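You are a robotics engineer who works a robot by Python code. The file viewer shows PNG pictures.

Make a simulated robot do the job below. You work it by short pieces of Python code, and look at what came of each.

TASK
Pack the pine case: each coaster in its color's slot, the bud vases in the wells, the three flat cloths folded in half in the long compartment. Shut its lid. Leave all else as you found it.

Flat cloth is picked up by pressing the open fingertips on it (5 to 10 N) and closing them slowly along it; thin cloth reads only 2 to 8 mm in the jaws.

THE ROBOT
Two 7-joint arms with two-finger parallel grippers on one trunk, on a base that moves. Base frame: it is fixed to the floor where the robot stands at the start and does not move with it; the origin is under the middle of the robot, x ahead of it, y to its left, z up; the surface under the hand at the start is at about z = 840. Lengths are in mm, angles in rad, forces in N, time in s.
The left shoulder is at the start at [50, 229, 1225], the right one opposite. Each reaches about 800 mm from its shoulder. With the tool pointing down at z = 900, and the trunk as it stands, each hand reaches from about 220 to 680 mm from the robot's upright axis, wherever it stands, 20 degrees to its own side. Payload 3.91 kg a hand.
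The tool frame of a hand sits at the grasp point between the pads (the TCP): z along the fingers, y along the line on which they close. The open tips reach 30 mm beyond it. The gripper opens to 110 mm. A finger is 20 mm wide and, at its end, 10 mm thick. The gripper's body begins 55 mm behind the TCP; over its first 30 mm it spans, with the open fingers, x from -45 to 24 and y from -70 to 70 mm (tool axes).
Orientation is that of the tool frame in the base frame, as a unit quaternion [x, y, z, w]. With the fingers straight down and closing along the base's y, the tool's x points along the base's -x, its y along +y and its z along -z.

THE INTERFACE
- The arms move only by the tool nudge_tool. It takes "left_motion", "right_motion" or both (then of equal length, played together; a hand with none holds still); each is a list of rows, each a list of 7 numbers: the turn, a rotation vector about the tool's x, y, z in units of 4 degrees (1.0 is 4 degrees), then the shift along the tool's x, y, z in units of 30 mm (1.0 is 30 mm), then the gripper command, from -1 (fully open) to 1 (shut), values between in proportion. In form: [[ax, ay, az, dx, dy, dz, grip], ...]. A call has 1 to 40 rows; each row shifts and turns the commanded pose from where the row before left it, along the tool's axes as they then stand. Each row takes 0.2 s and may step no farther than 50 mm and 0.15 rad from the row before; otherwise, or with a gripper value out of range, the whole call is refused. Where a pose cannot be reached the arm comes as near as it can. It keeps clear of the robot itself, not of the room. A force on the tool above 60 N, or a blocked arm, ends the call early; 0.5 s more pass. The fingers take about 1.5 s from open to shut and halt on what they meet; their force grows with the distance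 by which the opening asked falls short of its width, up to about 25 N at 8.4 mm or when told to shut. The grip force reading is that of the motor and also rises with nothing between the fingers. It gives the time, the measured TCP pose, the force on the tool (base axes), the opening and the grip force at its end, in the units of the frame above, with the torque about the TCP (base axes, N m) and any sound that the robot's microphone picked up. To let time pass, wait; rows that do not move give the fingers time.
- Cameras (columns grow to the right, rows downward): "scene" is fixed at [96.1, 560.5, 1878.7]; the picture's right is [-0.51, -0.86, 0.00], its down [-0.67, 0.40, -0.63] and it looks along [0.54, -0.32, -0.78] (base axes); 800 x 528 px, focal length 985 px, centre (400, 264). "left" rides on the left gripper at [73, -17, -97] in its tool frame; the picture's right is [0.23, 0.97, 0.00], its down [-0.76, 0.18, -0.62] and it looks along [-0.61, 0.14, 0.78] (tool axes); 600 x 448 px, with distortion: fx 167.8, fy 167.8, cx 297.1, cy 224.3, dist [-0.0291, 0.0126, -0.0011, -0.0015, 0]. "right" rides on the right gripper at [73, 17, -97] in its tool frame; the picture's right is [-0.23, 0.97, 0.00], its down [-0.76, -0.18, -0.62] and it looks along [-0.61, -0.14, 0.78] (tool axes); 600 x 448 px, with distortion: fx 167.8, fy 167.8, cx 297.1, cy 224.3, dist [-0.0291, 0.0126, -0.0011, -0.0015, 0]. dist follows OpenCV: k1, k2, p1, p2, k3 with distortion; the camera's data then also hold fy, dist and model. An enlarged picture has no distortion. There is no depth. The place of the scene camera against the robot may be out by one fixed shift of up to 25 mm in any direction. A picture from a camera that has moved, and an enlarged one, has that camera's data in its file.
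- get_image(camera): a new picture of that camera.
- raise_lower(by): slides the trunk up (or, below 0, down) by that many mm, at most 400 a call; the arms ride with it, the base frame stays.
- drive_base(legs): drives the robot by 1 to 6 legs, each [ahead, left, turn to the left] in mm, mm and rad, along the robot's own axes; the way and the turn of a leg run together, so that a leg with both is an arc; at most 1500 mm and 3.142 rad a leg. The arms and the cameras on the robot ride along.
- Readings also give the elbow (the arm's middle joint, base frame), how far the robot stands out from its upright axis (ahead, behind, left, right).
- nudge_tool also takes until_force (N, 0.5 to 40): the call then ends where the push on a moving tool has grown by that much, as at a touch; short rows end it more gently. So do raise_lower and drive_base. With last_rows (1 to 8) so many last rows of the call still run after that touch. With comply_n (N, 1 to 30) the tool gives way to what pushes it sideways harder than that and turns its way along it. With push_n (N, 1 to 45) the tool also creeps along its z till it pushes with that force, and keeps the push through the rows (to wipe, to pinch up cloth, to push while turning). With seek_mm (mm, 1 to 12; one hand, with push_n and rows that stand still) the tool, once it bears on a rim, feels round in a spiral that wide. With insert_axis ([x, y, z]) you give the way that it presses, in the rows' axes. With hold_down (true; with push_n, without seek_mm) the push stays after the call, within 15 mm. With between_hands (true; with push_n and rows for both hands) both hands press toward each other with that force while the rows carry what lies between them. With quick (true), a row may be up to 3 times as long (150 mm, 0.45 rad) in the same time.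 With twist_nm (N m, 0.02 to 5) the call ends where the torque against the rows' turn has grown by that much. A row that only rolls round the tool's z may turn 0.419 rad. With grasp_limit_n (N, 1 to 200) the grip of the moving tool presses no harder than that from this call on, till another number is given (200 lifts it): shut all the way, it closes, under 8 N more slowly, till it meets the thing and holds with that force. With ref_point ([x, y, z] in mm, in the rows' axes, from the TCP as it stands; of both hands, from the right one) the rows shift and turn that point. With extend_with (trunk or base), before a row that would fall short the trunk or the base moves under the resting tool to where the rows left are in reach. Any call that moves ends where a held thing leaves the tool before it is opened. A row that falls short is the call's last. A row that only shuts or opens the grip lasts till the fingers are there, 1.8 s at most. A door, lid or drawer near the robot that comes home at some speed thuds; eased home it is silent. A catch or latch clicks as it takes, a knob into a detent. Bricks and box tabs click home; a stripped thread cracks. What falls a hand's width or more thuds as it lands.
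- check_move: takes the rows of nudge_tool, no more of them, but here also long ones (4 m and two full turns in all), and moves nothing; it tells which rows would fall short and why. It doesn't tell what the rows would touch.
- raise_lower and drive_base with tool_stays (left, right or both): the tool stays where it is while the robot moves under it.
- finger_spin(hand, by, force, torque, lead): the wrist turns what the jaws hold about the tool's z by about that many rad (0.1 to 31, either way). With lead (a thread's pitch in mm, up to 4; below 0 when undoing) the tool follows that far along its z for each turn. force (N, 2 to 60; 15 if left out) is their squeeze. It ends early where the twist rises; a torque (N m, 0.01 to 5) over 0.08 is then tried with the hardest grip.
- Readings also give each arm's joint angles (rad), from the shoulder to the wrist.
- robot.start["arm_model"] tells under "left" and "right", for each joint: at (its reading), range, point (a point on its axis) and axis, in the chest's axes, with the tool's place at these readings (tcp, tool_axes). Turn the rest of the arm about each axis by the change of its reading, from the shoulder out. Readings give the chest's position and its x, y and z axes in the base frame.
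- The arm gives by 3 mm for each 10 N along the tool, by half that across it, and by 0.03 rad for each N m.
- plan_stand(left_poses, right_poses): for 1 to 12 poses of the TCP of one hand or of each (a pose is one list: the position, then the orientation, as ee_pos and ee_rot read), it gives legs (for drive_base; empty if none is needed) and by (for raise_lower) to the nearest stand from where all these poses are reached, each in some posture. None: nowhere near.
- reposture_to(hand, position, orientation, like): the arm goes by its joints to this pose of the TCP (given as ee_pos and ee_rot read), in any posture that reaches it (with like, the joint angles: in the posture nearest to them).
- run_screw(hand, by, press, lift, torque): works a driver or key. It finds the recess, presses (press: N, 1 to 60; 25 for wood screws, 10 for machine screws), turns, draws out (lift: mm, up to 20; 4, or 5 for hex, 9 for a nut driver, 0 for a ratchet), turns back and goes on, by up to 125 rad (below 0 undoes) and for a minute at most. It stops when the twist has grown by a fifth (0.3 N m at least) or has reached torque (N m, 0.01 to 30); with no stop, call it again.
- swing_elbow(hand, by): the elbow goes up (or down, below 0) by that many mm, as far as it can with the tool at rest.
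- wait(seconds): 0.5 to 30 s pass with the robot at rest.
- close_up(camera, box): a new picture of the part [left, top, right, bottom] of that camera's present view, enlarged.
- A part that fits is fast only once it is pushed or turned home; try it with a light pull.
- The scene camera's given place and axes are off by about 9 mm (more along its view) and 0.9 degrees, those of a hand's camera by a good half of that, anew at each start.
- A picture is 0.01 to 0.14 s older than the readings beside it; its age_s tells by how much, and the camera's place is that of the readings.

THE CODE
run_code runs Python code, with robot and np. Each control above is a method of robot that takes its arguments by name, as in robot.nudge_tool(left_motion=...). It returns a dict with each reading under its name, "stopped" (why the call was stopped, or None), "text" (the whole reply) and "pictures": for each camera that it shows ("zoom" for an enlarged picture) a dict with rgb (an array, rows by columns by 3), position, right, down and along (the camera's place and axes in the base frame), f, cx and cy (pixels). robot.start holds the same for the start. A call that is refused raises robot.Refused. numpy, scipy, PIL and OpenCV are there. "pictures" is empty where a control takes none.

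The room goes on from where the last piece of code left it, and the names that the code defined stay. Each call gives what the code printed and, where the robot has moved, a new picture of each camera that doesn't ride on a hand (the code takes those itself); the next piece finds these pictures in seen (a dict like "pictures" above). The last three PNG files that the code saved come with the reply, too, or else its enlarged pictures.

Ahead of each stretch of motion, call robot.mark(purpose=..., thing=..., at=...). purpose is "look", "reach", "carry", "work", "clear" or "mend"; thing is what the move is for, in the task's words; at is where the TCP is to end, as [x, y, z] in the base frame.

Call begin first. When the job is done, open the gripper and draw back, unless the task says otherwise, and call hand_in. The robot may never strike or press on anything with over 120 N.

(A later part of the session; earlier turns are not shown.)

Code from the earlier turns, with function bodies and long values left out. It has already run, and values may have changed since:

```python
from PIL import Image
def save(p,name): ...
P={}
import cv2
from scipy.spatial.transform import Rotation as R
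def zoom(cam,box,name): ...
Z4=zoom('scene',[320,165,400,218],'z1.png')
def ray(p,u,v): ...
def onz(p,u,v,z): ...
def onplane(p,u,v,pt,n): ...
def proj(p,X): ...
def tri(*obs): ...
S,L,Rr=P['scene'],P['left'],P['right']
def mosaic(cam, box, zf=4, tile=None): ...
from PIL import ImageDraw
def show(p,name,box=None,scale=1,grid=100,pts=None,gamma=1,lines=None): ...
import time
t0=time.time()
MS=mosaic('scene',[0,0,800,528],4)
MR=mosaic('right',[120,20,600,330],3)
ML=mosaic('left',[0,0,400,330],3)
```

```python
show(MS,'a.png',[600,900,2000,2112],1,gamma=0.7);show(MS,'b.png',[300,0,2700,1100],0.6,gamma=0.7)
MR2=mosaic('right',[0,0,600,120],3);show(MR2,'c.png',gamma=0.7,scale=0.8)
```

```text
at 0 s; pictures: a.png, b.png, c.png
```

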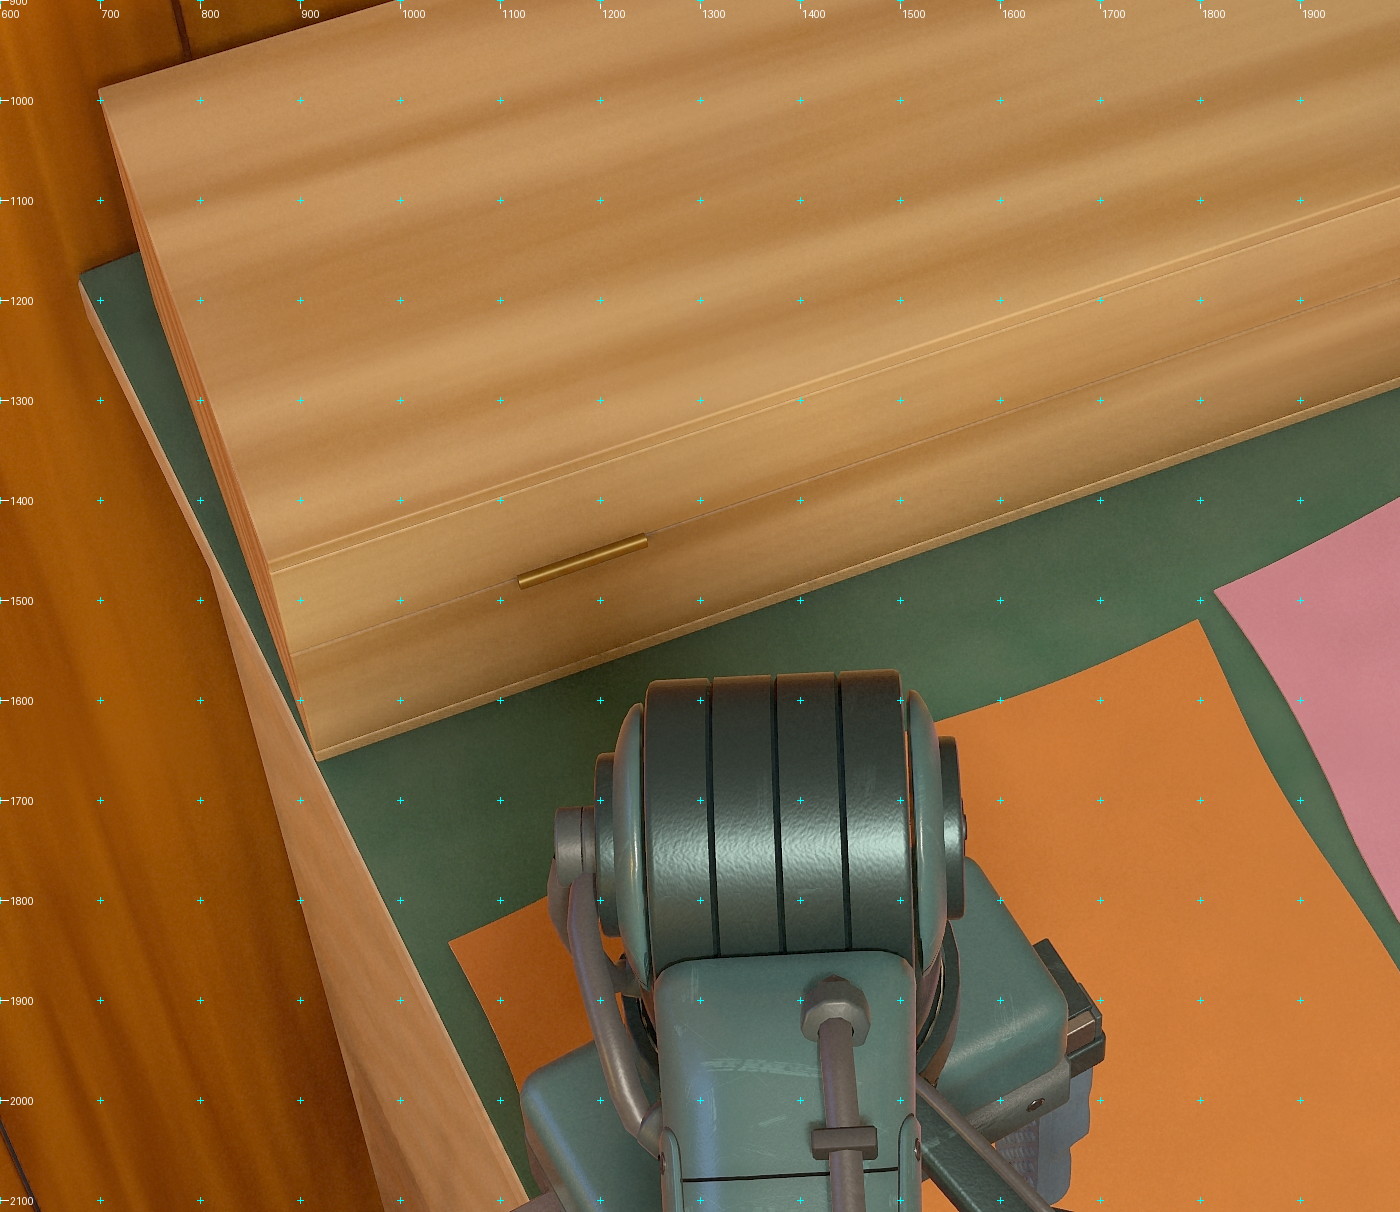

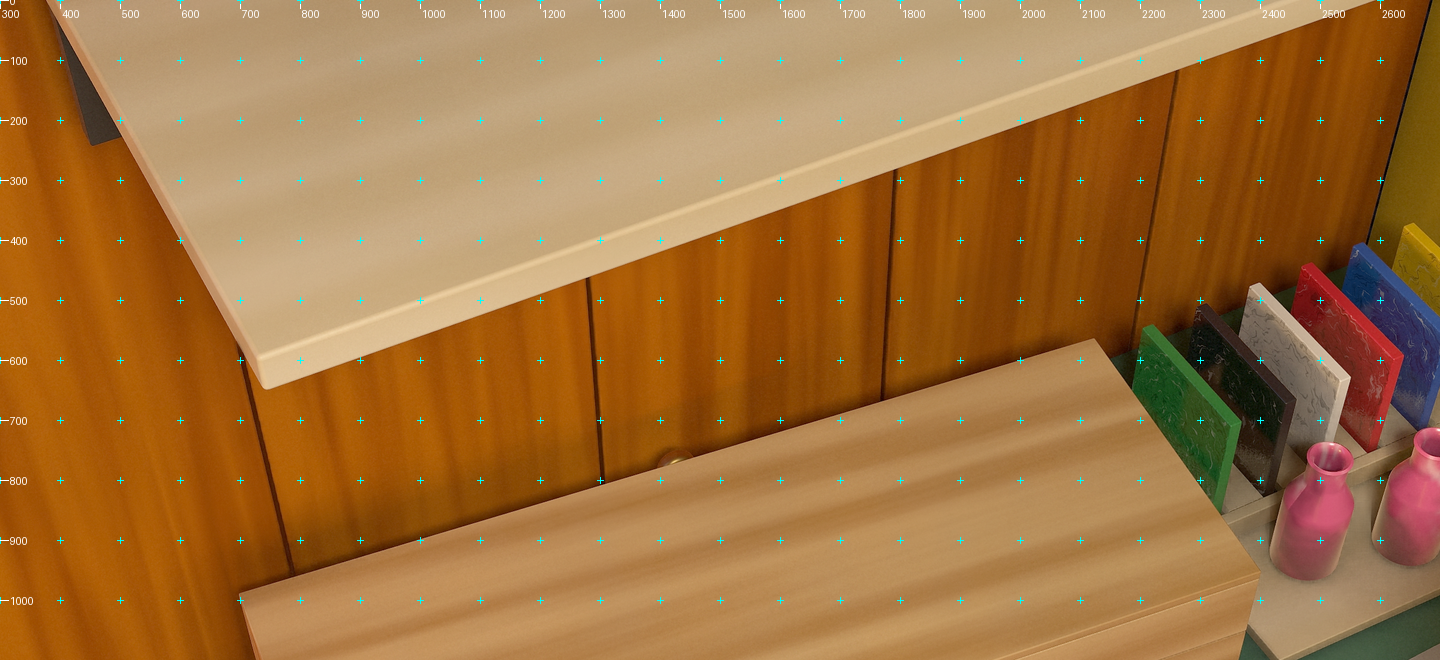

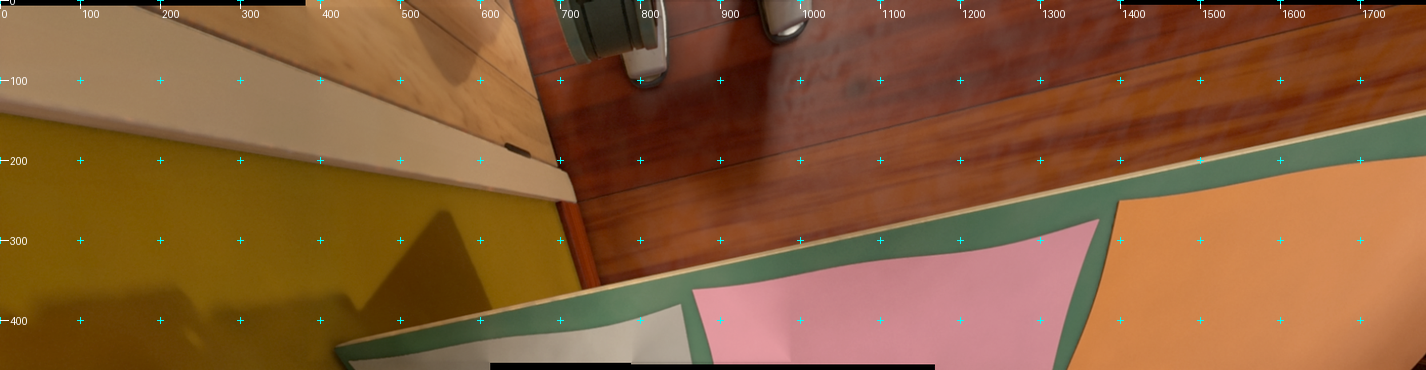

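```python
from scipy.optimize import least_squares
def corr(p,c):
    # c: 3 shift in camera axes, 3 rot in camera axes
    A=np.stack([p['right'],p['down'],p['along']],1).astype(float)
    U,_,Vt=np.linalg.svd(A);A=U@Vt
    A2=A@R.from_rotvec(c[3:6]).as_matrix()
    q=dict(p);q.update(position=np.array(p['position'])+A@c[:3],right=A2[:,0],down=A2[:,1],along=A2[:,2]);return q
obs0={
'pfr':dict(S=(2477,1208),R=(578,646),L=(48,559)),
'gfl':dict(S=(2488,1181),R=(567,654),L=(38,565)),
'gnl':dict(S=(2971,1770),R=(512,321)),
'pnr':dict(S=(2961,1802),R=(526,303)),
'pfl':dict(S=(1814,1491),L=(492,659)),
'ofr':dict(S=(1798,1519),L=(504,655)),
'ofl':dict(S=(1048,1842),L=(847,732),R=(1273,564)),
'pnl':dict(R=(1035,214),L=(385,205)),
'onr':dict(R=(1059,192),L=(407,191)),
'onl':dict(L=(968,399)),'gnr':dict(R=(96,394)),
'cbl':dict(S=(917,1661),R=(1222,638)),
'cbr':dict(S=(2347,1167),R=(615,672),L=(138,616)),
'tray':dict(S=(2430,1112),R=(572,681),L=(76,609)),
'ctl':dict(S=(868,1463),R=(1401,748)),
'ctfr':dict(S=(2124,564),L=(92,904)),
'hl1':dict(S=(1119,1582),R=(1213,697)),'hl2':dict(S=(1246,1540),R=(1152,699)),
'hr1':dict(S=(2078,1156),R=(768,718),L=(248,720)),'hr2':dict(S=(2190,1119),R=(713,720),L=(162,704)),
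}
flat=['pfr','gfl','gnl','pnr','pfl','ofr','ofl','pnl','onr','onl','gnr','cbl','cbr','tray']
cams=dict(S=MS,R=MR,L=ML)
names=list(obs0)
X0=[]
for n in names:
    k,uv=list(obs0[n].items())[0];X0.append(onz(cams[k],*uv,840 if n in flat else 900))
st=robot.start
def T(s,h): return np.array(s[h+'_ee_pos']),R.from_quat(s[h+'_ee_rot']).as_matrix()
pr,Mr=T(st,'right');pl,Ml=T(st,'left')
fing=[('R',pr+Mr@[10,55,30],(756,497)),('R',pr+Mr@[-10,55,30],(752,558)),('R',pr+Mr@[10,-55,30],(357,575)),('R',pr+Mr@[-10,-55,30],(382,625)),
('L',pl+Ml@[10,-55,30],(716,551)),('L',pl+Ml@[10,55,30],(1081,633)),('L',pl+Ml@[-10,55,30],(1056,677))]
for k,X,uv in fing: print(k,proj(cams[k],X),uv)
print(proj(MS,[pr+Mr@[10,65,30],pr+Mr@[-10,65,30],pr+Mr@[10,55,30]]))
def res(x):
    cs={k:corr(cams[k],x[6*i:6*i+6]) for i,k in enumerate('SRL')};zt=x[18];X=x[19:].reshape(-1,3);r=[]
    for n,Xi in zip(names,X):
        for k,uv in obs0[n].items(): r+=list((proj(cs[k],Xi)[0]-uv)/(2 if k=='S' else 1.2))
        if n in flat: r.append((Xi[2]-zt-(1.5 if n[0] in 'pgo' else 0))/0.7)
    r+=list(x[0:3]/14)+list(x[3:6]/0.01)
    for i in(1,2): r+=list(x[6*i:6*i+3]/3.5)+list(x[6*i+3:6*i+6]/0.007)
    r.append((zt-840)/5)
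    return np.array(r)
sol=least_squares(res,np.r_[np.zeros(18),840,np.ravel(X0)],x_scale='jac')
print(sol.cost,sol.x[:18].reshape(3,6),sol.x[18])
PT={n:X for n,X in zip(names,sol.x[19:].reshape(-1,3))}
for n in names: print(n,PT[n].round(1))
CS,CR,CL=sol.x[0:6],sol.x[6:12],sol.x[12:18]
print(proj(corr(MS,CS),[pr+Mr@[10,65,30],pr+Mr@[-10,65,30],pr+Mr@[10,55,30]]))
for k,X,uv in fing: print(k,proj(corr(cams[k],CR if k=='R' else CL),X),uv)
```

```text
R [[735.819 474.486]] (756, 497)
R [[735.072 539.888]] (752, 558)
R [[350.123 555.66 ]] (357, 575)
R [[378.741 608.544]] (382, 625)
L [[689.272 533.528]] (716, 551)
L [[1075.462  615.829]] (1081, 633)
L [[1046.596  668.657]] (1056, 677)
[[2980.686 1451.514]
 [2925.929 1395.456]
 [3009.952 1434.503]]
564.8446584568724 [[  9.114 -24.608 -19.992  -0.015   0.003   0.012]
 [  4.633  -3.299   7.112   0.007  -0.004  -0.005]
 [ -2.577   2.244  -8.571  -0.011  -0.004  -0.003]] 835.1282911269722
pfr [612.3 -99.8 836.7]
gfl [ 619.4 -110.3  836.4]
gnl [370.4 -94.  836.6]
pnr [363.9 -84.3 836.5]
pfl [635.1 150.7 836.4]
ofr [629.  160.5 836.5]
ofl [648.8 414.8 836.3]
pnl [382.4 168.  837.2]
onr [375.9 177.3 836.1]
onl [395.6 432.5 836.6]
gnr [ 352.7 -349.3  836.6]
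cbl [726.  422.  835.1]
cbr [649.3 -74.  835.8]
tray [ 653.4 -112.6  835.2]
ctl [725.2 420.5 947.2]
ctfr [ 837.5 -103.2  947.1]
hl1 [699.9 361.1 884.9]
hl2 [694.2 321.  883.3]
hr1 [664.6  34.8 897.7]
hr2 [657.5  -5.4 899.1]
[[2910.138 1463.914]
 [2856.855 1408.911]
 [2938.804 1446.673]]
R [[731.153 483.805]] (756, 497)
R [[730.887 552.077]] (752, 558)
R [[327.013 566.784]] (357, 575)
R [[358.519 621.45 ]] (382, 625)
L [[712.557 528.018]] (716, 551)
L [[1076.184  606.702]] (1081, 633)
L [[1048.512  657.222]] (1056, 677)
at 0 s; pictures: none, as the robot has not moved
```

```python
x=sol.x
cs={k:corr(cams[k],x[6*i:6*i+6]) for i,k in enumerate('SRL')}
for n in names:
    print(n,{k:(proj(cs[k],PT[n])[0]-uv).round(1) for k,uv in obs0[n].items()})
for p in(MR,ML): print({k:v for k,v in p.items() if k!='rgb'})
for b in ([200,200,400,349],[400,170,600,319],[0,0,200,149],[197,150,397,299]):
    p=robot.close_up(camera='right',box=b)['pictures']['zoom'];print(b,p['rgb'].shape,p['f'],p['cx'],p['cy'])
```

```text
pfr {'S': array([0.5, 0.6]), 'R': array([-0.2,  0.3]), 'L': array([0.2, 0.3])}
gfl {'S': array([0.2, 0.7]), 'R': array([0.2, 0. ]), 'L': array([-0.3,  0.6])}
gnl {'S': array([ 0.2, -0.1]), 'R': array([0.1, 0. ])}
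pnr {'S': array([ 0.9, -0.3]), 'R': array([0.6, 0.1])}
pfl {'S': array([0.5, 1. ]), 'L': array([-0.2,  1.1])}
ofr {'S': array([1.1, 0.7]), 'L': array([0.3, 1.1])}
ofl {'S': array([1.6, 9.5]), 'L': array([-1.4, -0.2]), 'R': array([0.1, 8.6])}
pnl {'R': array([-0.3,  1. ]), 'L': array([ 0.8, -1.1])}
onr {'R': array([0.6, 0.7]), 'L': array([-0.3, -0.4])}
onl {'L': array([-0.,  0.])}
gnr {'R': array([0., 0.])}
cbl {'S': array([1.5, 9.3]), 'R': array([-1.2,  9. ])}
cbr {'S': array([ 0.6, -0. ]), 'R': array([-1., -0.]), 'L': array([ 1. , -0.3])}
tray {'S': array([-0.1,  0.5]), 'R': array([-0.4,  0.2]), 'L': array([0.1, 0.1])}
ctl {'S': array([ 1. , 13.6]), 'R': array([-2.3, 11. ])}
ctfr {'S': array([-0.7, -0.2]), 'L': array([-0.3, -0.4])}
hl1 {'S': array([ -2.6, -21.3]), 'R': array([  3.1, -18.8])}
hl2 {'S': array([ -2.4, -22.4]), 'R': array([  3.5, -19.6])}
hr1 {'S': array([-2.8,  5.6]), 'R': array([-2.4,  2.7]), 'L': array([-1. ,  0.8])}
hr2 {'S': array([0.7, 2.7]), 'R': array([-0.5,  3.3]), 'L': array([ 0.4, -0.5])}
{'position': array([ 331.2,  -70.3, 1164.9]), 'right': array([ 0.22 ,  0.976, -0.005]), 'down': array([ 0.764, -0.169,  0.623]), 'along': array([ 0.607, -0.141, -0.782]), 'f': 503.40000000000003, 'cx': 540.0276043777868, 'cy': 620.4152943556545, 'age_s': 0.037}
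{'position': array([ 358.2,  381.8, 1122. ]), 'right': array([-0.23 ,  0.973,  0.006]), 'down': array([0.763, 0.176, 0.622]), 'along': array([ 0.604,  0.147, -0.783]), 'f': 503.40000000000003, 'cx': 884.8285888077859, 'cy': 679.3259079903147, 'age_s': 0.03}
[200, 200, 400, 349] (447, 600, 3) 493.4 289.9 72.0
[400, 170, 600, 319] (447, 600, 3) 494.8 -290.0 161.9
[0, 0, 200, 149] (447, 600, 3) 493.4 862.5 658.9
[197, 150, 397, 299] (447, 600, 3) 495.8 299.2 222.2
at 0 s; pictures: 059_zoom.png, 060_zoom.png, 061_zoom.png
```

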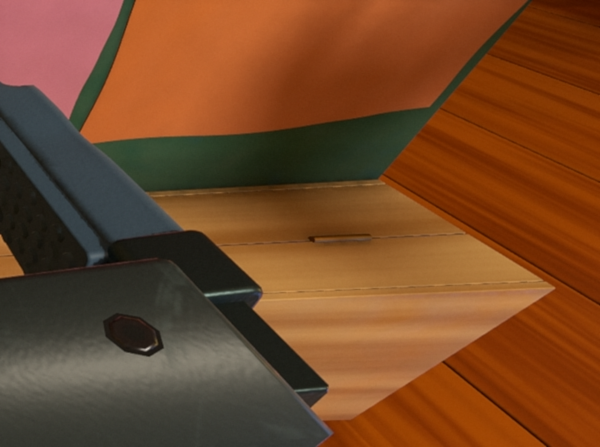

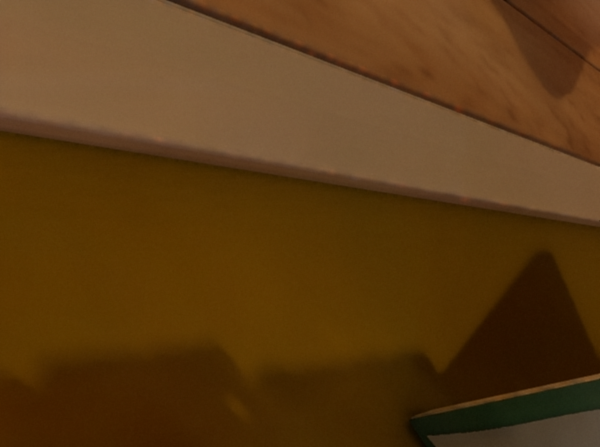

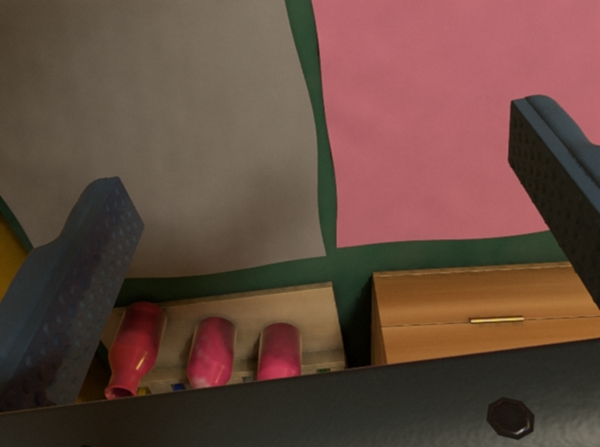

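```python
obs0['hl1']['S']=(1119,1482);obs0['hl2']['S']=(1246,1440)
fingT=[('R',[10,55,30],(756,497)),('R',[-10,55,30],(752,558)),('R',[10,-55,30],(357,575)),('R',[-10,-55,30],(382,625)),
('L',[10,-55,30],(716,551)),('L',[10,55,30],(1081,633)),('L',[-10,55,30],(1056,677))]
def res2(x,usef=True):
    r=list(res(x[:-2]))
    if usef:
        for k,X,uv in fingT:
            X=np.array(X,float);X[2]+=x[-1];X[1]+=np.sign(X[1])*x[-2]
            Xw=(pr+Mr@X) if k=='R' else (pl+Ml@X)
            r+=list((proj(corr(cams[k],x[6:12] if k=='R' else x[12:18]),Xw)[0]-uv)/5)
    r+=[x[-1]/3,x[-2]/2]
    return np.array(r)
for usef in(False,True):
    sol=least_squares(res2,np.r_[np.zeros(18),840,np.ravel(X0),0,0],x_scale='jac',args=(usef,))
    print(sol.cost,'\n',sol.x[:18].reshape(3,6),sol.x[18],sol.x[-2:])
    PT={n:X for n,X in zip(names,sol.x[19:-2].reshape(-1,3))}
    print({n:PT[n].round(1).tolist() for n in names})
    CS,CR,CL=sol.x[0:6],sol.x[6:12],sol.x[12:18]
    print(proj(corr(MS,CS),[pr+Mr@[10,65,30],pr+Mr@[-10,65,30],pr+Mr@[10,55,30]]))
    print(res2(sol.x)[-16:]*5)
```

```text
13.479347990127707 
 [[ -1.226  -4.033 -16.506  -0.001   0.011  -0.   ]
 [  2.643  -2.626   5.749   0.005  -0.      0.001]
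 [ -2.01    2.199  -6.371  -0.006  -0.009  -0.008]] 837.6369396308676 [0. 0.]
{'pfr': [612.2, -99.8, 839.1], 'gfl': [619.3, -110.3, 838.8], 'gnl': [370.4, -94.1, 839.2], 'pnr': [364.0, -84.3, 839.0], 'pfl': [631.3, 152.2, 839.1], 'ofr': [625.1, 162.0, 839.2], 'ofl': [643.8, 413.9, 838.9], 'pnl': [382.8, 168.2, 839.7], 'onr': [376.3, 177.5, 838.7], 'onl': [395.2, 430.1, 839.1], 'gnr': [352.4, -346.9, 839.1], 'cbl': [720.0, 421.5, 837.7], 'cbr': [648.9, -73.7, 838.1], 'tray': [653.3, -112.6, 837.6], 'ctl': [720.0, 421.4, 948.6], 'ctfr': [836.7, -100.8, 948.9], 'hl1': [707.9, 352.6, 900.6], 'hl2': [703.0, 312.7, 898.9], 'hr1': [663.7, 35.6, 898.8], 'hr2': [657.0, -4.8, 900.3]}
[[2916.039 1455.516]
 [2862.777 1400.494]
 [2944.689 1438.799]]
[-22.04  -16.082 -18.503  -9.44  -23.71   -9.923 -17.765  -5.655  -4.252 -23.048  -0.707 -23.615  -4.087 -16.456   0.      0.   ]
18.06063419221451 
 [[  0.998  -2.911 -20.819  -0.002   0.012  -0.002]
 [ -2.865  -4.16    4.065   0.008  -0.     -0.001]
 [ -2.904  -2.639  -8.32   -0.006  -0.01   -0.009]] 835.4564309319762 [-0.104 -1.503]
{'pfr': [609.3, -104.6, 836.9], 'gfl': [616.5, -115.1, 836.6], 'gnl': [366.4, -99.2, 837.0], 'pnr': [359.9, -89.4, 836.9], 'pfl': [628.2, 148.9, 836.9], 'ofr': [621.9, 158.7, 837.0], 'ofl': [640.3, 411.7, 836.7], 'pnl': [378.5, 165.0, 837.5], 'onr': [372.0, 174.4, 836.5], 'onl': [390.7, 427.8, 837.0], 'gnr': [348.6, -354.1, 837.0], 'cbl': [716.9, 419.3, 835.5], 'cbr': [646.2, -78.3, 835.9], 'tray': [650.6, -117.4, 835.4], 'ctl': [717.1, 419.4, 946.6], 'ctfr': [834.5, -104.9, 947.6], 'hl1': [705.0, 350.3, 898.4], 'hl2': [700.1, 310.2, 896.8], 'hr1': [661.0, 31.7, 896.8], 'hr2': [654.3, -8.9, 898.4]}
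[[2895.169 1449.985]
 [2842.426 1395.194]
 [2923.749 1433.412]]
[-1.423 -3.826  0.286  1.59  -3.169 -0.044  0.934  3.411  0.874 -1.498  1.321 -4.221 -2.127  1.252 -2.505 -0.261]
at 0 s; pictures: none, as the robot has not moved
```

```python
ZT=836.0
cS,cR,cL=corr(MS,CS),corr(MR,CR),corr(ML,CL)
print('table far left',onz(cS,680,1178,ZT),'left edge',onz(cS,1128,2100,ZT),'far edge',onz(cS,2160,590,ZT),onz(cS,2530,450,ZT),'right edge',onz(cS,3050,915,ZT),onz(cS,2830,650,ZT))
print('table near',onz(cL,993,364,ZT),onz(cR,80,373,ZT),onz(cS,3200,1712,ZT),onz(cS,2760,1935,ZT))
print('wall floor',onz(cL,925,592,0),onz(cL,1120,640,0),onz(cL,925,592,80),onz(cL,1120,640,80), onz(cL,930,565,0),onz(cL,1130,618,0))
print('right wall floor',onz(cR,382,195,0),onz(cR,410,298,0),onz(cL,440,160,0),onz(cL,405,0,0))
print('base front',onz(cR,470,52,0),onz(corr(MR2,CR),810,108,0),onz(corr(MR2,CR),985,55,0))
for z in(1200,1250,1300,1350,1400,1450):
    print(z,'shelf corner',onz(cS,730,592,z),'left edge',onz(cS,392,0,z),'front edge',onz(cS,2480,0,z), 'thick',z-onplane(cS,742,648,onz(cS,730,592,z),[1,0,0])[2])
for xw in (930,950,970):
    print(xw,'bracket',onplane(cS,452,243,[xw,0,0],[1,0,0]),'corner',onplane(cS,2608,300,[xw,0,0],[1,0,0]))
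ctl=PT['ctl'];print('top corners',[onz(cS,u,v,947) for u,v in[(868,1463),(698,989),(2124,564),(2400,951)]])
print('knob',[onz(corr(Z4,CS),365,275,z) for z in(905,915,925,935)])
show(MS,'a.png',[300,0,900,700],1.5,gamma=0.6)
show(ML,'b.png',[800,450,1202,800],2.5,gamma=0.6)
show(MS,'c.png',[2200,1600,3200,2112],1.2,gamma=0.5)
```

```text
table far left [926.883 409.908 836.   ] left edge [555.772 427.684 836.   ] far edge [ 904.027 -187.216  836.   ] [ 894.088 -360.791  836.   ] right edge [ 608.606 -365.487  836.   ] [ 749.479 -388.038  836.   ]
table near [373.48  434.886 836.   ] [ 336.632 -355.477  836.   ] [ 345.756 -174.619  836.   ] [357.736  -8.022 836.   ]
wall floor [937.018 611.156   0.   ] [ 953.824 1161.602    0.   ] [895.473 594.553  80.   ] [ 911.086 1105.92    80.   ] [863.223 602.346   0.   ] [ 885.13  1151.253    0.   ]
right wall floor [ 225.199 -342.147    0.   ] [ 380.482 -351.413    0.   ] [ 378.639 -346.286    0.   ] [ 218.874 -345.353    0.   ]
base front [  96.74 -139.36    0.  ] [  93.549 -138.275    0.   ] [100.07  130.871   0.   ]
1200 shelf corner [ 803.532  381.226 1200.   ] left edge [1077.508  369.649 1200.   ] front edge [ 774.814 -153.802 1200.   ] thick 19.706037101035236
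1250 shelf corner [ 752.056  394.425 1250.   ] left edge [1006.37  383.68 1250.  ] front edge [ 725.399 -102.206 1250.   ] thick 18.291816561184987
1300 shelf corner [ 700.58   407.625 1300.   ] left edge [ 935.232  397.71  1300.   ] front edge [ 675.984  -50.61  1300.   ] thick 16.87759602133474
1350 shelf corner [ 649.104  420.825 1350.   ] left edge [ 864.094  411.74  1350.   ] front edge [ 626.569    0.987 1350.   ] thick 15.463375481484718
1400 shelf corner [ 597.628  434.024 1400.   ] left edge [ 792.956  425.771 1400.   ] front edge [ 577.154   52.583 1400.   ] thick 14.04915494163447
1450 shelf corner [ 546.153  447.224 1450.   ] left edge [ 721.818  439.801 1450.   ] front edge [ 527.739  104.179 1450.   ] thick 12.634934401784449
930 bracket [ 930.     400.278 1228.674] corner [ 930.    -424.657  859.092]
950 bracket [ 950.     396.369 1212.839] corner [ 950.    -448.119  834.496]
970 bracket [ 970.     392.461 1197.004] corner [ 970.    -471.582  809.901]
top corners [array([716.817, 419.518, 947.   ]), array([905.238, 392.584, 947.   ]), array([ 835.095, -105.256,  947.   ]), array([647.553, -78.28 , 947.   ])]
knob [array([906.496, 131.876, 905.   ]), array([898.225, 136.245, 915.   ]), array([889.954, 140.614, 925.   ]), array([881.683, 144.983, 935.   ])]
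at 0 s; pictures: a.png, b.png, c.png
```

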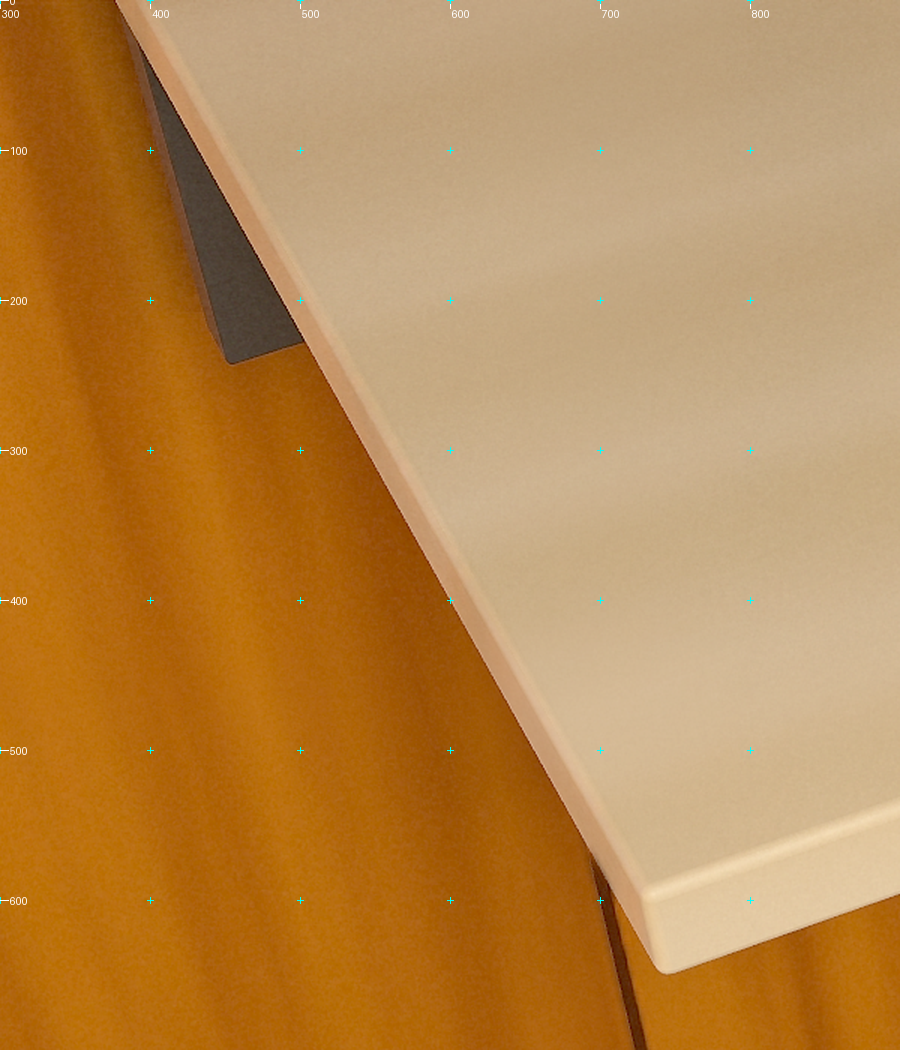

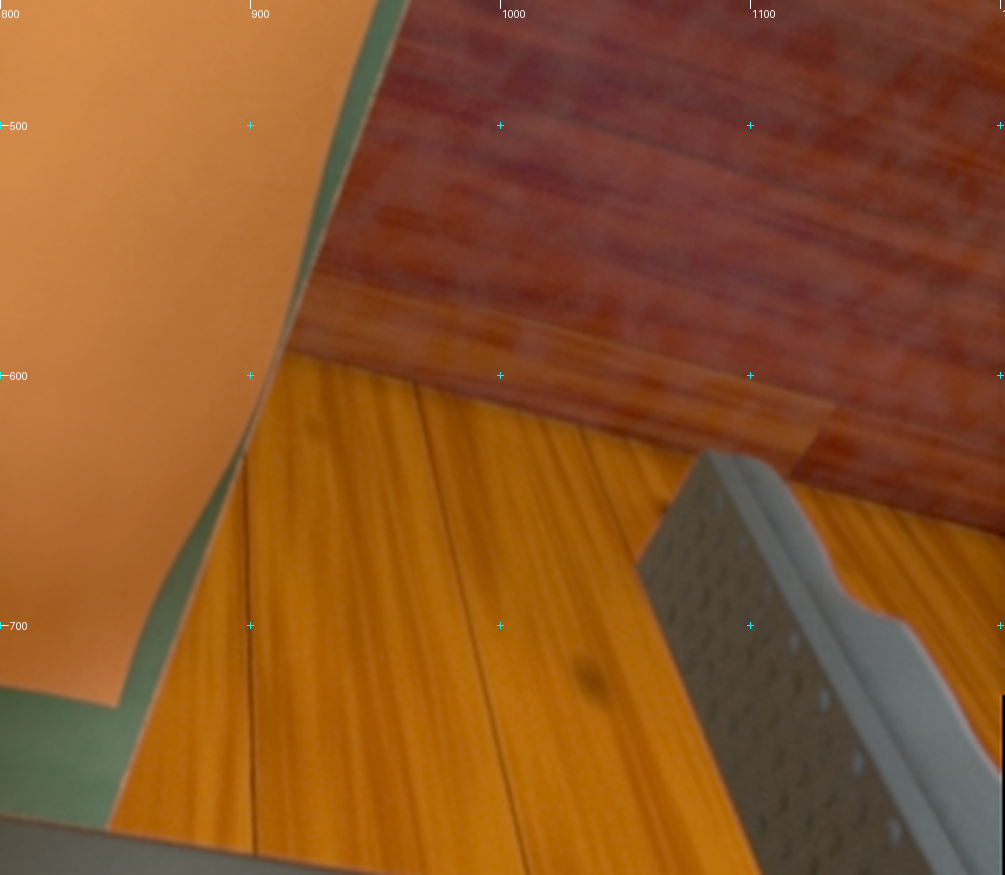

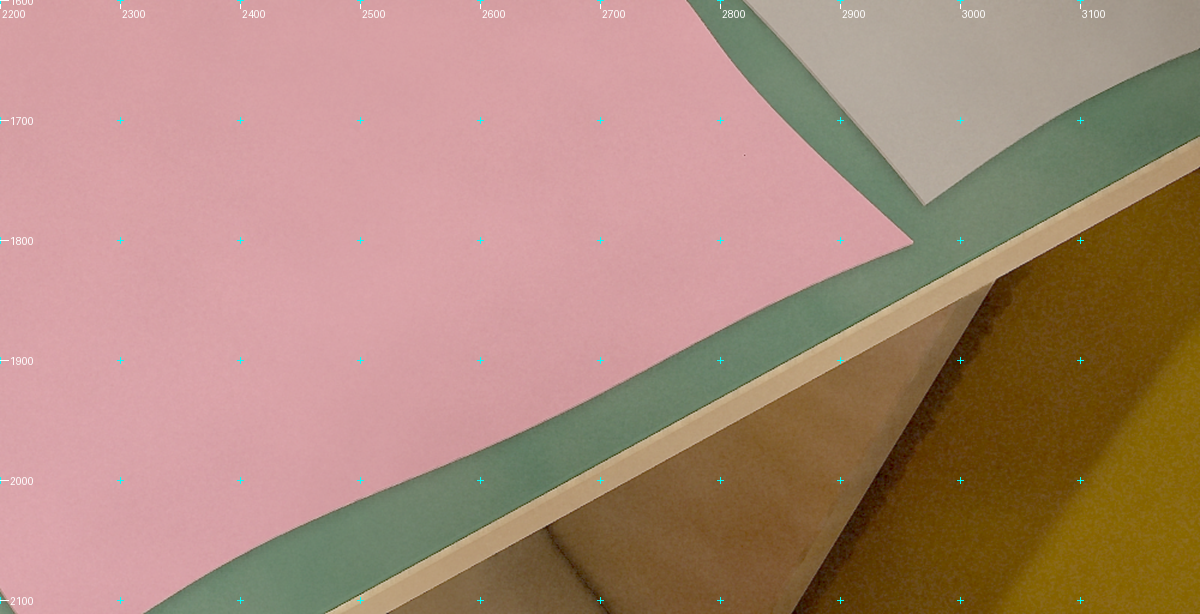

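```python
MS6=mosaic('scene',[520,80,770,290],6)
show(MS6,'a.png',gamma=0.65,grid=100)
print(MS6['rgb'].shape)
```

```text
(1262, 1502, 3)
at 0 s; pictures: a.png
```

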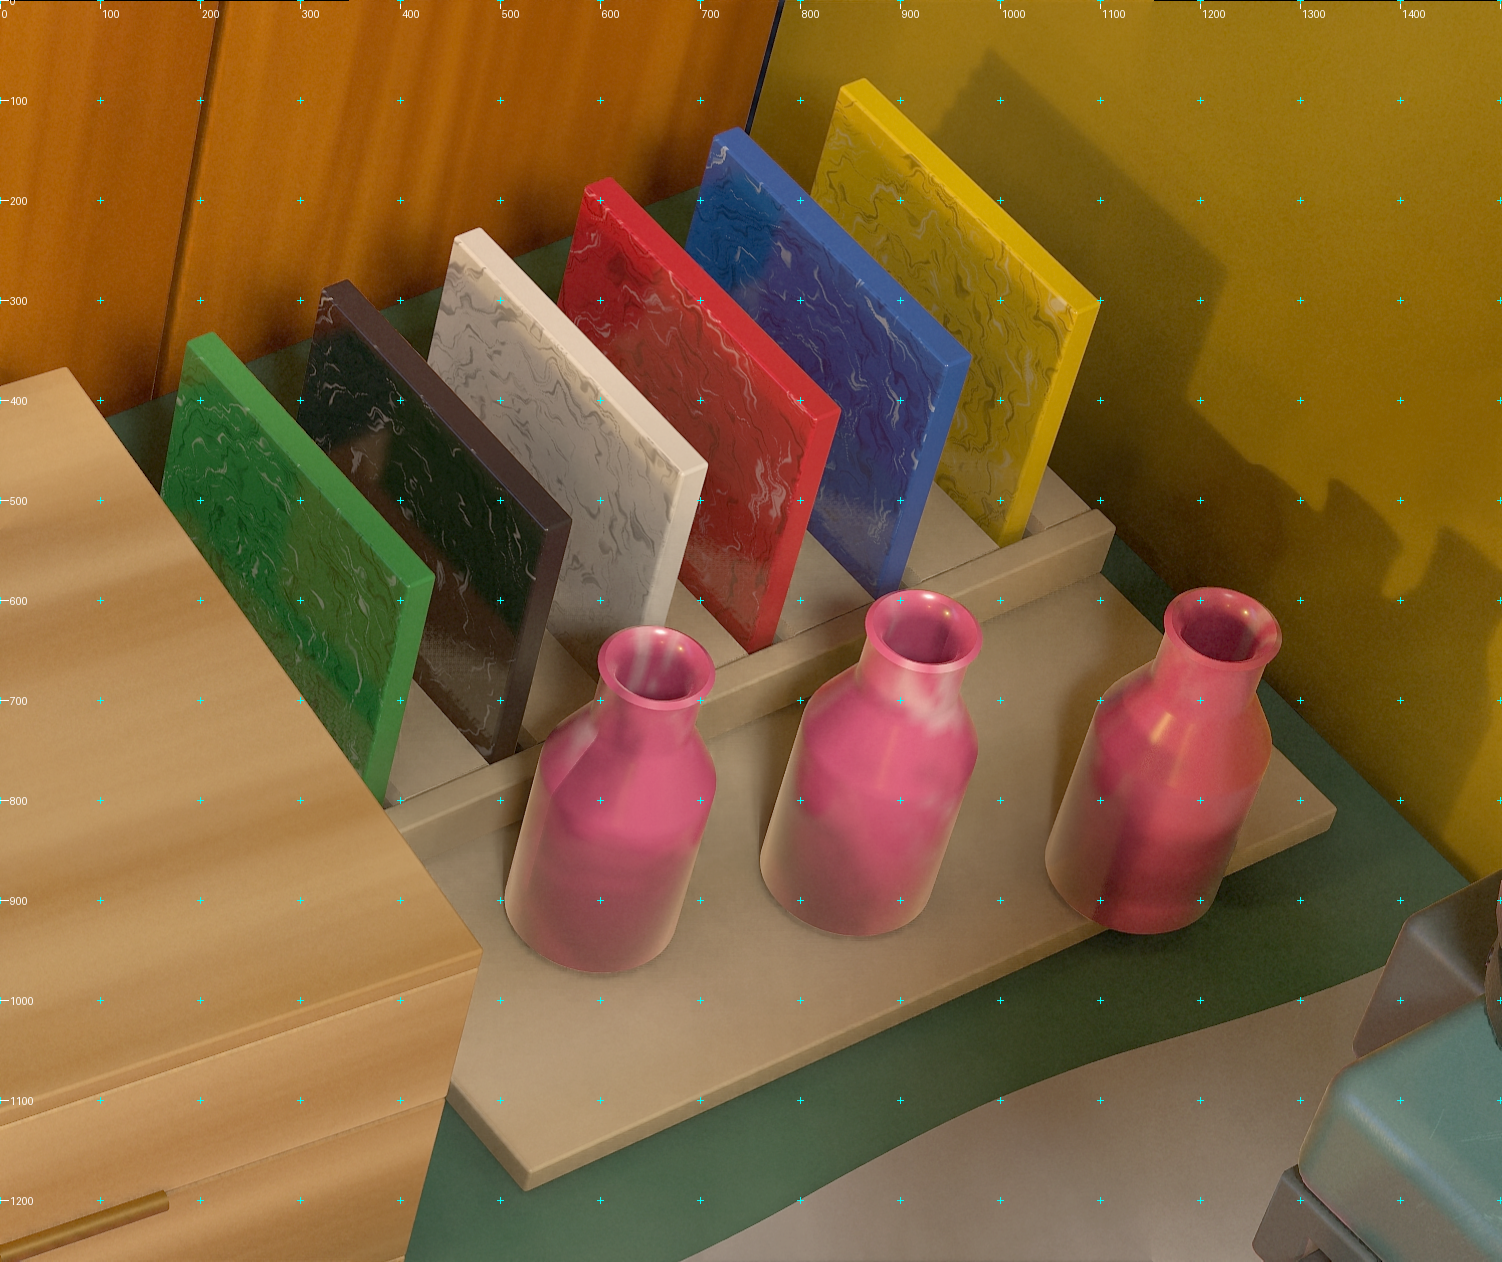

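```python
c6=corr(MS6,CS)
b=onz(c6,526,1191,ZT);print('tray nl bottom',b,'top z',onplane(c6,529,1173,b,[1,0,0]))
b2=onz(c6,1331,826,ZT);print('tray nr bottom',b2,onplane(c6,1337,808,b2,[1,0,0]))
ztray=844
e=onz(c6,1101,572,ztray);print('rack near right',e,onplane(c6,1116,525,e,[1,0,0]))
coast={'green':[(187,342),(213,332),(435,576),(410,586)],'black':[(323,289),(349,279),(573,519),(547,529)],'white':[(455,236),(480,227),(708,464),(683,474)],
'red':[(586,186),(610,177),(841,409),(816,418)],'blue':[(713,136),(738,127),(972,355),(946,365)],'yellow':[(841,87),(865,78),(1100,301),(1076,311)]}
for z in(925,930,935,940):
    print('z',z)
    for n,c in coast.items():
        q=np.array([onz(c6,u,v,z) for u,v in c]);d=(q[0]+q[1]-q[2]-q[3])/2
        print(n,q.mean(0).round(1),'len',np.linalg.norm(d).round(1),'th',np.linalg.norm(q[2]-q[3]).round(1),'yaw',np.degrees(np.arctan2(d[1],d[0])).round(1),'near x',q[2,0].round(1))
print('slot front pts',[onz(c6,u,v,862) for u,v in[(492,764),(523,750),(751,654),(782,640),(1000,548),(1031,534)]])
for n,(bc,tc,wb,wt) in dict(v1=((590,905),(657,667),170,118),v2=((845,870),(923,630),170,118),v3=((1131,866),(1222,627),171,118)).items():
    B=onz(c6,*bc,ztray+2);o,d=ray(c6,*tc);t=np.dot((B-o)[:2],d[:2])/np.dot(d[:2],d[:2]);Tp=o+t*d
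    print(n,B,Tp,'dia',wb*np.dot(B-o,c6['along'])/c6['f'],wt*np.dot(Tp-o,c6['along'])/c6['f'])
print('corner line',[onplane(c6,748,132,[x,0,0],[1,0,0]) for x in(895,900,905)])
```

```text
tray nl bottom [ 649.954 -116.861  836.   ] top z [ 649.954 -116.157  843.097]
tray nr bottom [ 639.897 -354.809  836.   ] [ 639.897 -354.155  842.869]
rack near right [ 727.612 -357.502  844.   ] [ 727.612 -356.78   860.914]
z 925
green [ 799.7 -152.1  925. ] len 90.4 th 6.9 yaw -2.4 near x 754.4
black [ 798.1 -191.   925. ] len 90.3 th 7.2 yaw -2.6 near x 752.8
white [ 796.5 -229.5  925. ] len 90.8 th 7.1 yaw -2.7 near x 751.0
red [ 794.9 -268.1  925. ] len 90.3 th 7.1 yaw -2.5 near x 749.4
blue [ 793.2 -306.6  925. ] len 90.4 th 7.6 yaw -2.4 near x 747.8
yellow [ 791.6 -345.6  925. ] len 89.9 th 7.3 yaw -2.4 near x 746.5
z 930
green [ 796.1 -148.5  930. ] len 89.9 th 6.9 yaw -2.4 near x 750.9
black [ 794.4 -187.1  930. ] len 89.8 th 7.2 yaw -2.6 near x 749.4
white [ 792.9 -225.4  930. ] len 90.3 th 7.1 yaw -2.7 near x 747.6
red [ 791.2 -263.8  930. ] len 89.8 th 7.0 yaw -2.5 near x 746.0
blue [ 789.6 -302.1  930. ] len 90.0 th 7.6 yaw -2.4 near x 744.4
yellow [ 787.9 -340.9  930. ] len 89.5 th 7.3 yaw -2.4 near x 743.1
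z 935
green [ 792.4 -144.8  935. ] len 89.5 th 6.8 yaw -2.4 near x 747.5
black [ 790.8 -183.2  935. ] len 89.3 th 7.2 yaw -2.6 near x 745.9
white [ 789.2 -221.3  935. ] len 89.9 th 7.1 yaw -2.7 near x 744.2
red [ 787.6 -259.6  935. ] len 89.4 th 7.0 yaw -2.5 near x 742.6
blue [ 785.9 -297.7  935. ] len 89.5 th 7.5 yaw -2.4 near x 741.0
yellow [ 784.3 -336.2  935. ] len 89.0 th 7.2 yaw -2.4 near x 739.7
z 940
green [ 788.7 -141.1  940. ] len 89.0 th 6.8 yaw -2.4 near x 744.1
black [ 787.1 -179.3  940. ] len 88.9 th 7.1 yaw -2.6 near x 742.5
white [ 785.6 -217.2  940. ] len 89.4 th 7.0 yaw -2.7 near x 740.7
red [ 783.9 -255.3  940. ] len 88.9 th 7.0 yaw -2.5 near x 739.2
blue [ 782.3 -293.2  940. ] len 89.0 th 7.5 yaw -2.4 near x 737.6
yellow [ 780.7 -331.5  940. ] len 88.5 th 7.2 yaw -2.4 near x 736.3
slot front pts [array([ 741.789, -173.775,  862.   ]), array([ 741.616, -182.938,  862.   ]), array([ 738.526, -250.029,  862.   ]), array([ 738.343, -259.507,  862.   ]), array([ 735.349, -325.837,  862.   ]), array([ 735.155, -335.634,  862.   ])]
v1 [ 704.712 -177.215  846.   ] [ 704.635 -177.279  927.795] dia 40.05492380843891 26.532272054797197
v2 [ 682.717 -236.466  846.   ] [ 682.857 -236.361  928.249] dia 40.278173377896245 26.681397426534115
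v3 [ 649.283 -296.074  846.   ] [ 649.467 -295.953  927.931] dia 40.566099223384036 26.721889694852333
corner line [array([ 895.   , -383.018,  847.78 ]), array([ 900.   , -388.88 ,  841.295]), array([ 905.   , -394.742,  834.81 ])]
at 0 s; pictures: none, as the robot has not moved
```

```python
p=robot.close_up(camera='right',box=[210,0,370,80])['pictures']['zoom'];show(p,'a.png',scale=2,gamma=0.6)
p2=mosaic('left',[300,0,600,448],2);show(p2,'b.png',scale=1.2,gamma=0.8)
def Rt(yaw=0,pitch=0,roll=0):
    # tool down, then: roll about base x (tips toward +y positive), pitch (tips toward +x positive), yaw about z
    return (R.from_euler('z',yaw,degrees=True)*R.from_euler('y',-pitch,degrees=True)*R.from_euler('x',roll,degrees=True)*R.from_quat([0,1,0,0]))
print(Rt(0,20,0).as_matrix(),Rt(0,0,20).as_matrix())
def pose(p,r): return list(map(float,p))+list(map(float,r.as_quat()))
print(robot.plan_stand(right_poses=[pose([885,141,940],Rt(-8,20))])['text'])
print(robot.plan_stand(left_poses=[pose([885,141,940],Rt(-8,20))])['text'])
print(robot.plan_stand(right_poses=[pose([790,-300,930],Rt(0,0)),pose([800,0,930],Rt(0,0))])['text'])
r=robot.check_move(right_motion=[[0,0,0,-10,0,2,-1]]);print(r)
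```

```text
[[-0.94   0.     0.342]
 [ 0.     1.     0.   ]
 [-0.342  0.    -0.94 ]] [[-1.     0.     0.   ]
 [ 0.     0.94   0.342]
 [ 0.     0.342 -0.94 ]]
legs: [[150.0, 150.0, 0.0], [0.0, 0.0, 1.047]]
by: 0.0
legs: [[150.0, 150.0, 0.0], [0.0, 0.0, -1.047]]
by: 0.0
legs: [[150.0, 0.0, 0.0], [0.0, 0.0, 0.524]]
by: -100.0
{'stopped': None, 'text': 'right hand would fall short: row 1 (row 1: the arm is stretched; short by 62.0 mm and 0.0 rad; no clear posture reaches the last pose from here; it does with the base 200.0 mm ahead and 0.0 to the left; with extend_with the robot looks for a place from which the rows are in reach)', 'right hand would fall short': 'row 1 (row 1: the arm is stretched; short by 62.0 mm and 0.0 rad; no clear posture reaches the last pose from here; it does with the base 200.0 mm ahead and 0.0 to the left; with extend_with the robot looks for a place from which the rows are in reach)', 'pictures': {}}
at 0 s; pictures: scene, a.png, b.png
```

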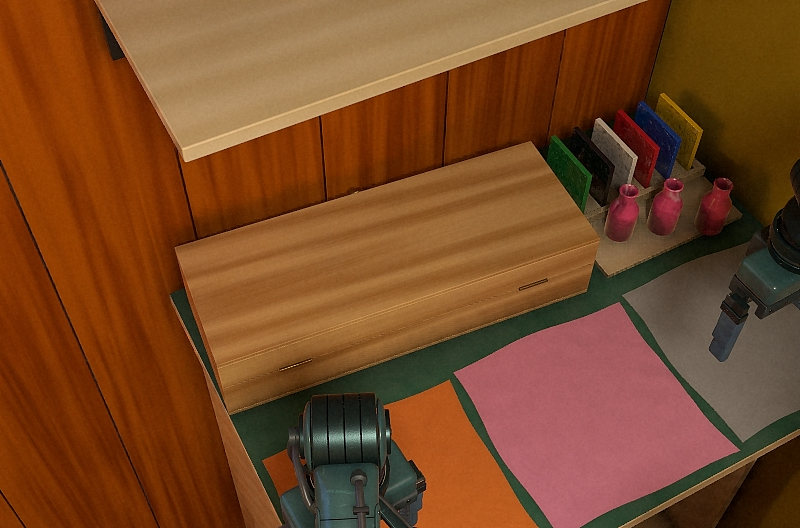

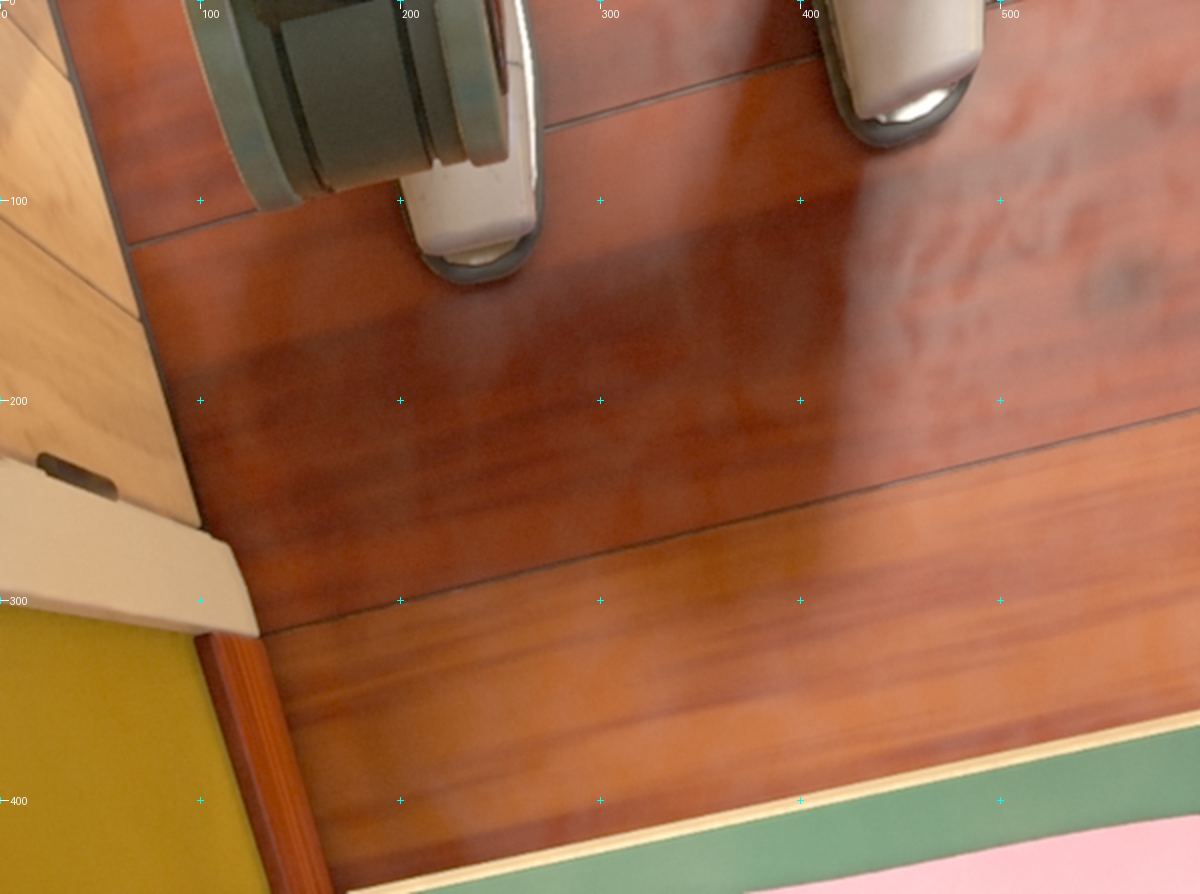

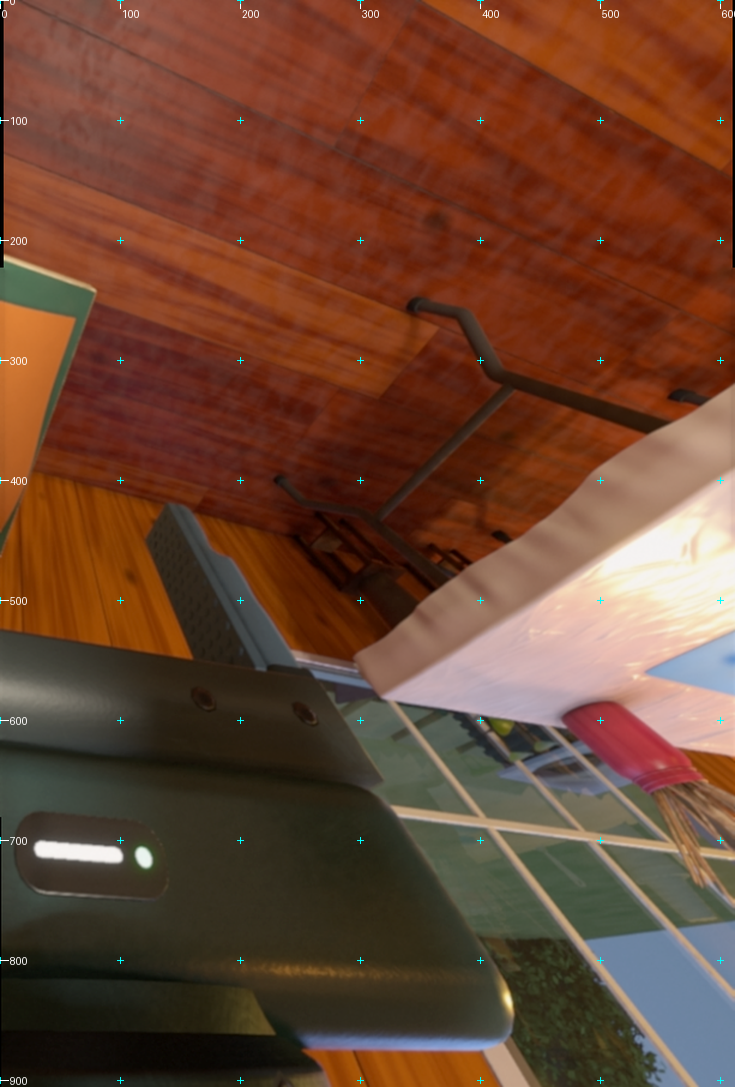

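```python
AM=robot.start['arm_model']
def fk(hand,q,base=(0,0,0),zc=1224.9):
    m=AM[hand];Rm=np.eye(3);t=np.zeros(3);pts=[];axs=[]
    for i in range(7):
        p=np.array(m['point'][i]);a=np.array(m['axis'][i]);a=a/np.linalg.norm(a)
        pts.append(Rm@p+t);axs.append(Rm@a)
        Ri=R.from_rotvec(a*(q[i]-m['at'][i])).as_matrix()
        t=t+Rm@(p-Ri@p);Rm=Rm@Ri
    tcp=Rm@np.array(m['tcp'])+t;Rot=Rm@np.array(m['tool_axes']).T
    B=R.from_euler('z',base[2]).as_matrix();o=np.array([base[0],base[1],zc])
    return B@tcp+o,B@Rot,np.array(pts)@B.T+o,np.array(axs)@B.T
for h in('left','right'):
    t,Ro,pts,axs=fk(h,st[h+'_joint angles']);print(t,pts[3],pts[5],Ro)
    for q4 in(0.035,0.3,0.6,1.0):
        q=list(st[h+'_joint angles']);q[3]=q4;_,_,p_,_=fk(h,q);print(q4,np.linalg.norm(p_[5]-p_[1]))
def boxlines(p,M,lo,hi):
    import itertools
    c=np.array(list(itertools.product(*zip(lo,hi))),float)@M.T+p
    return [c[[i,j]] for i in range(8) for j in range(i) if bin(i^j).count('1')==1]
ln=boxlines(pr,Mr,[-45,-70,-85],[24,70,-55])+boxlines(pr,Mr,[-24,-55,-110],[24,55,-70])+boxlines(pr,Mr,[-10,55,-50],[10,65,30])+boxlines(pr,Mr,[-35,-35,-225],[35,35,-155])
show(cS,'a.png',[2700,500,3200,1550],1.2,lines=ln,gamma=0.7)
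ln=boxlines(pl,Ml,[-45,-70,-85],[24,70,-55])+boxlines(pl,Ml,[-24,-55,-110],[24,55,-70])
t,Ro,pts,axs=fk('left',st['left_joint angles'])
a=axs[5];b_=np.cross(a,[0,0,1]);b_/=np.linalg.norm(b_);c_=np.cross(a,b_)
for s in(-25,25): ln.append(np.array([pts[5]+a*s+32*(b_*np.cos(w)+c_*np.sin(w)) for w in np.linspace(0,6.29,30)]))
show(cS,'b.png',[1000,1500,1800,2112],1.5,lines=ln,gamma=0.7)
```

```text
[ 430.382  399.263 1024.813] [ 158.603  512.463 1158.811] [ 430.991  398.008 1214.814] [[-1.    -0.001 -0.003]
 [-0.001  1.     0.007]
 [ 0.003  0.007 -1.   ]]
0.035 610.6833092138268
0.3 609.2022711689373
0.6 594.64969436427
1.0 554.578704921806
[ 403.621  -87.167 1067.455] [ 270.287 -288.246 1435.7  ] [ 404.215  -86.427 1257.455] [[-1.    -0.006 -0.003]
 [-0.006  1.    -0.004]
 [ 0.003 -0.004 -1.   ]]
0.035 610.6273163798242
0.3 609.1547535311547
0.6 594.6127146840169
1.0 554.5569275478861
at 0 s; pictures: a.png, b.png
```

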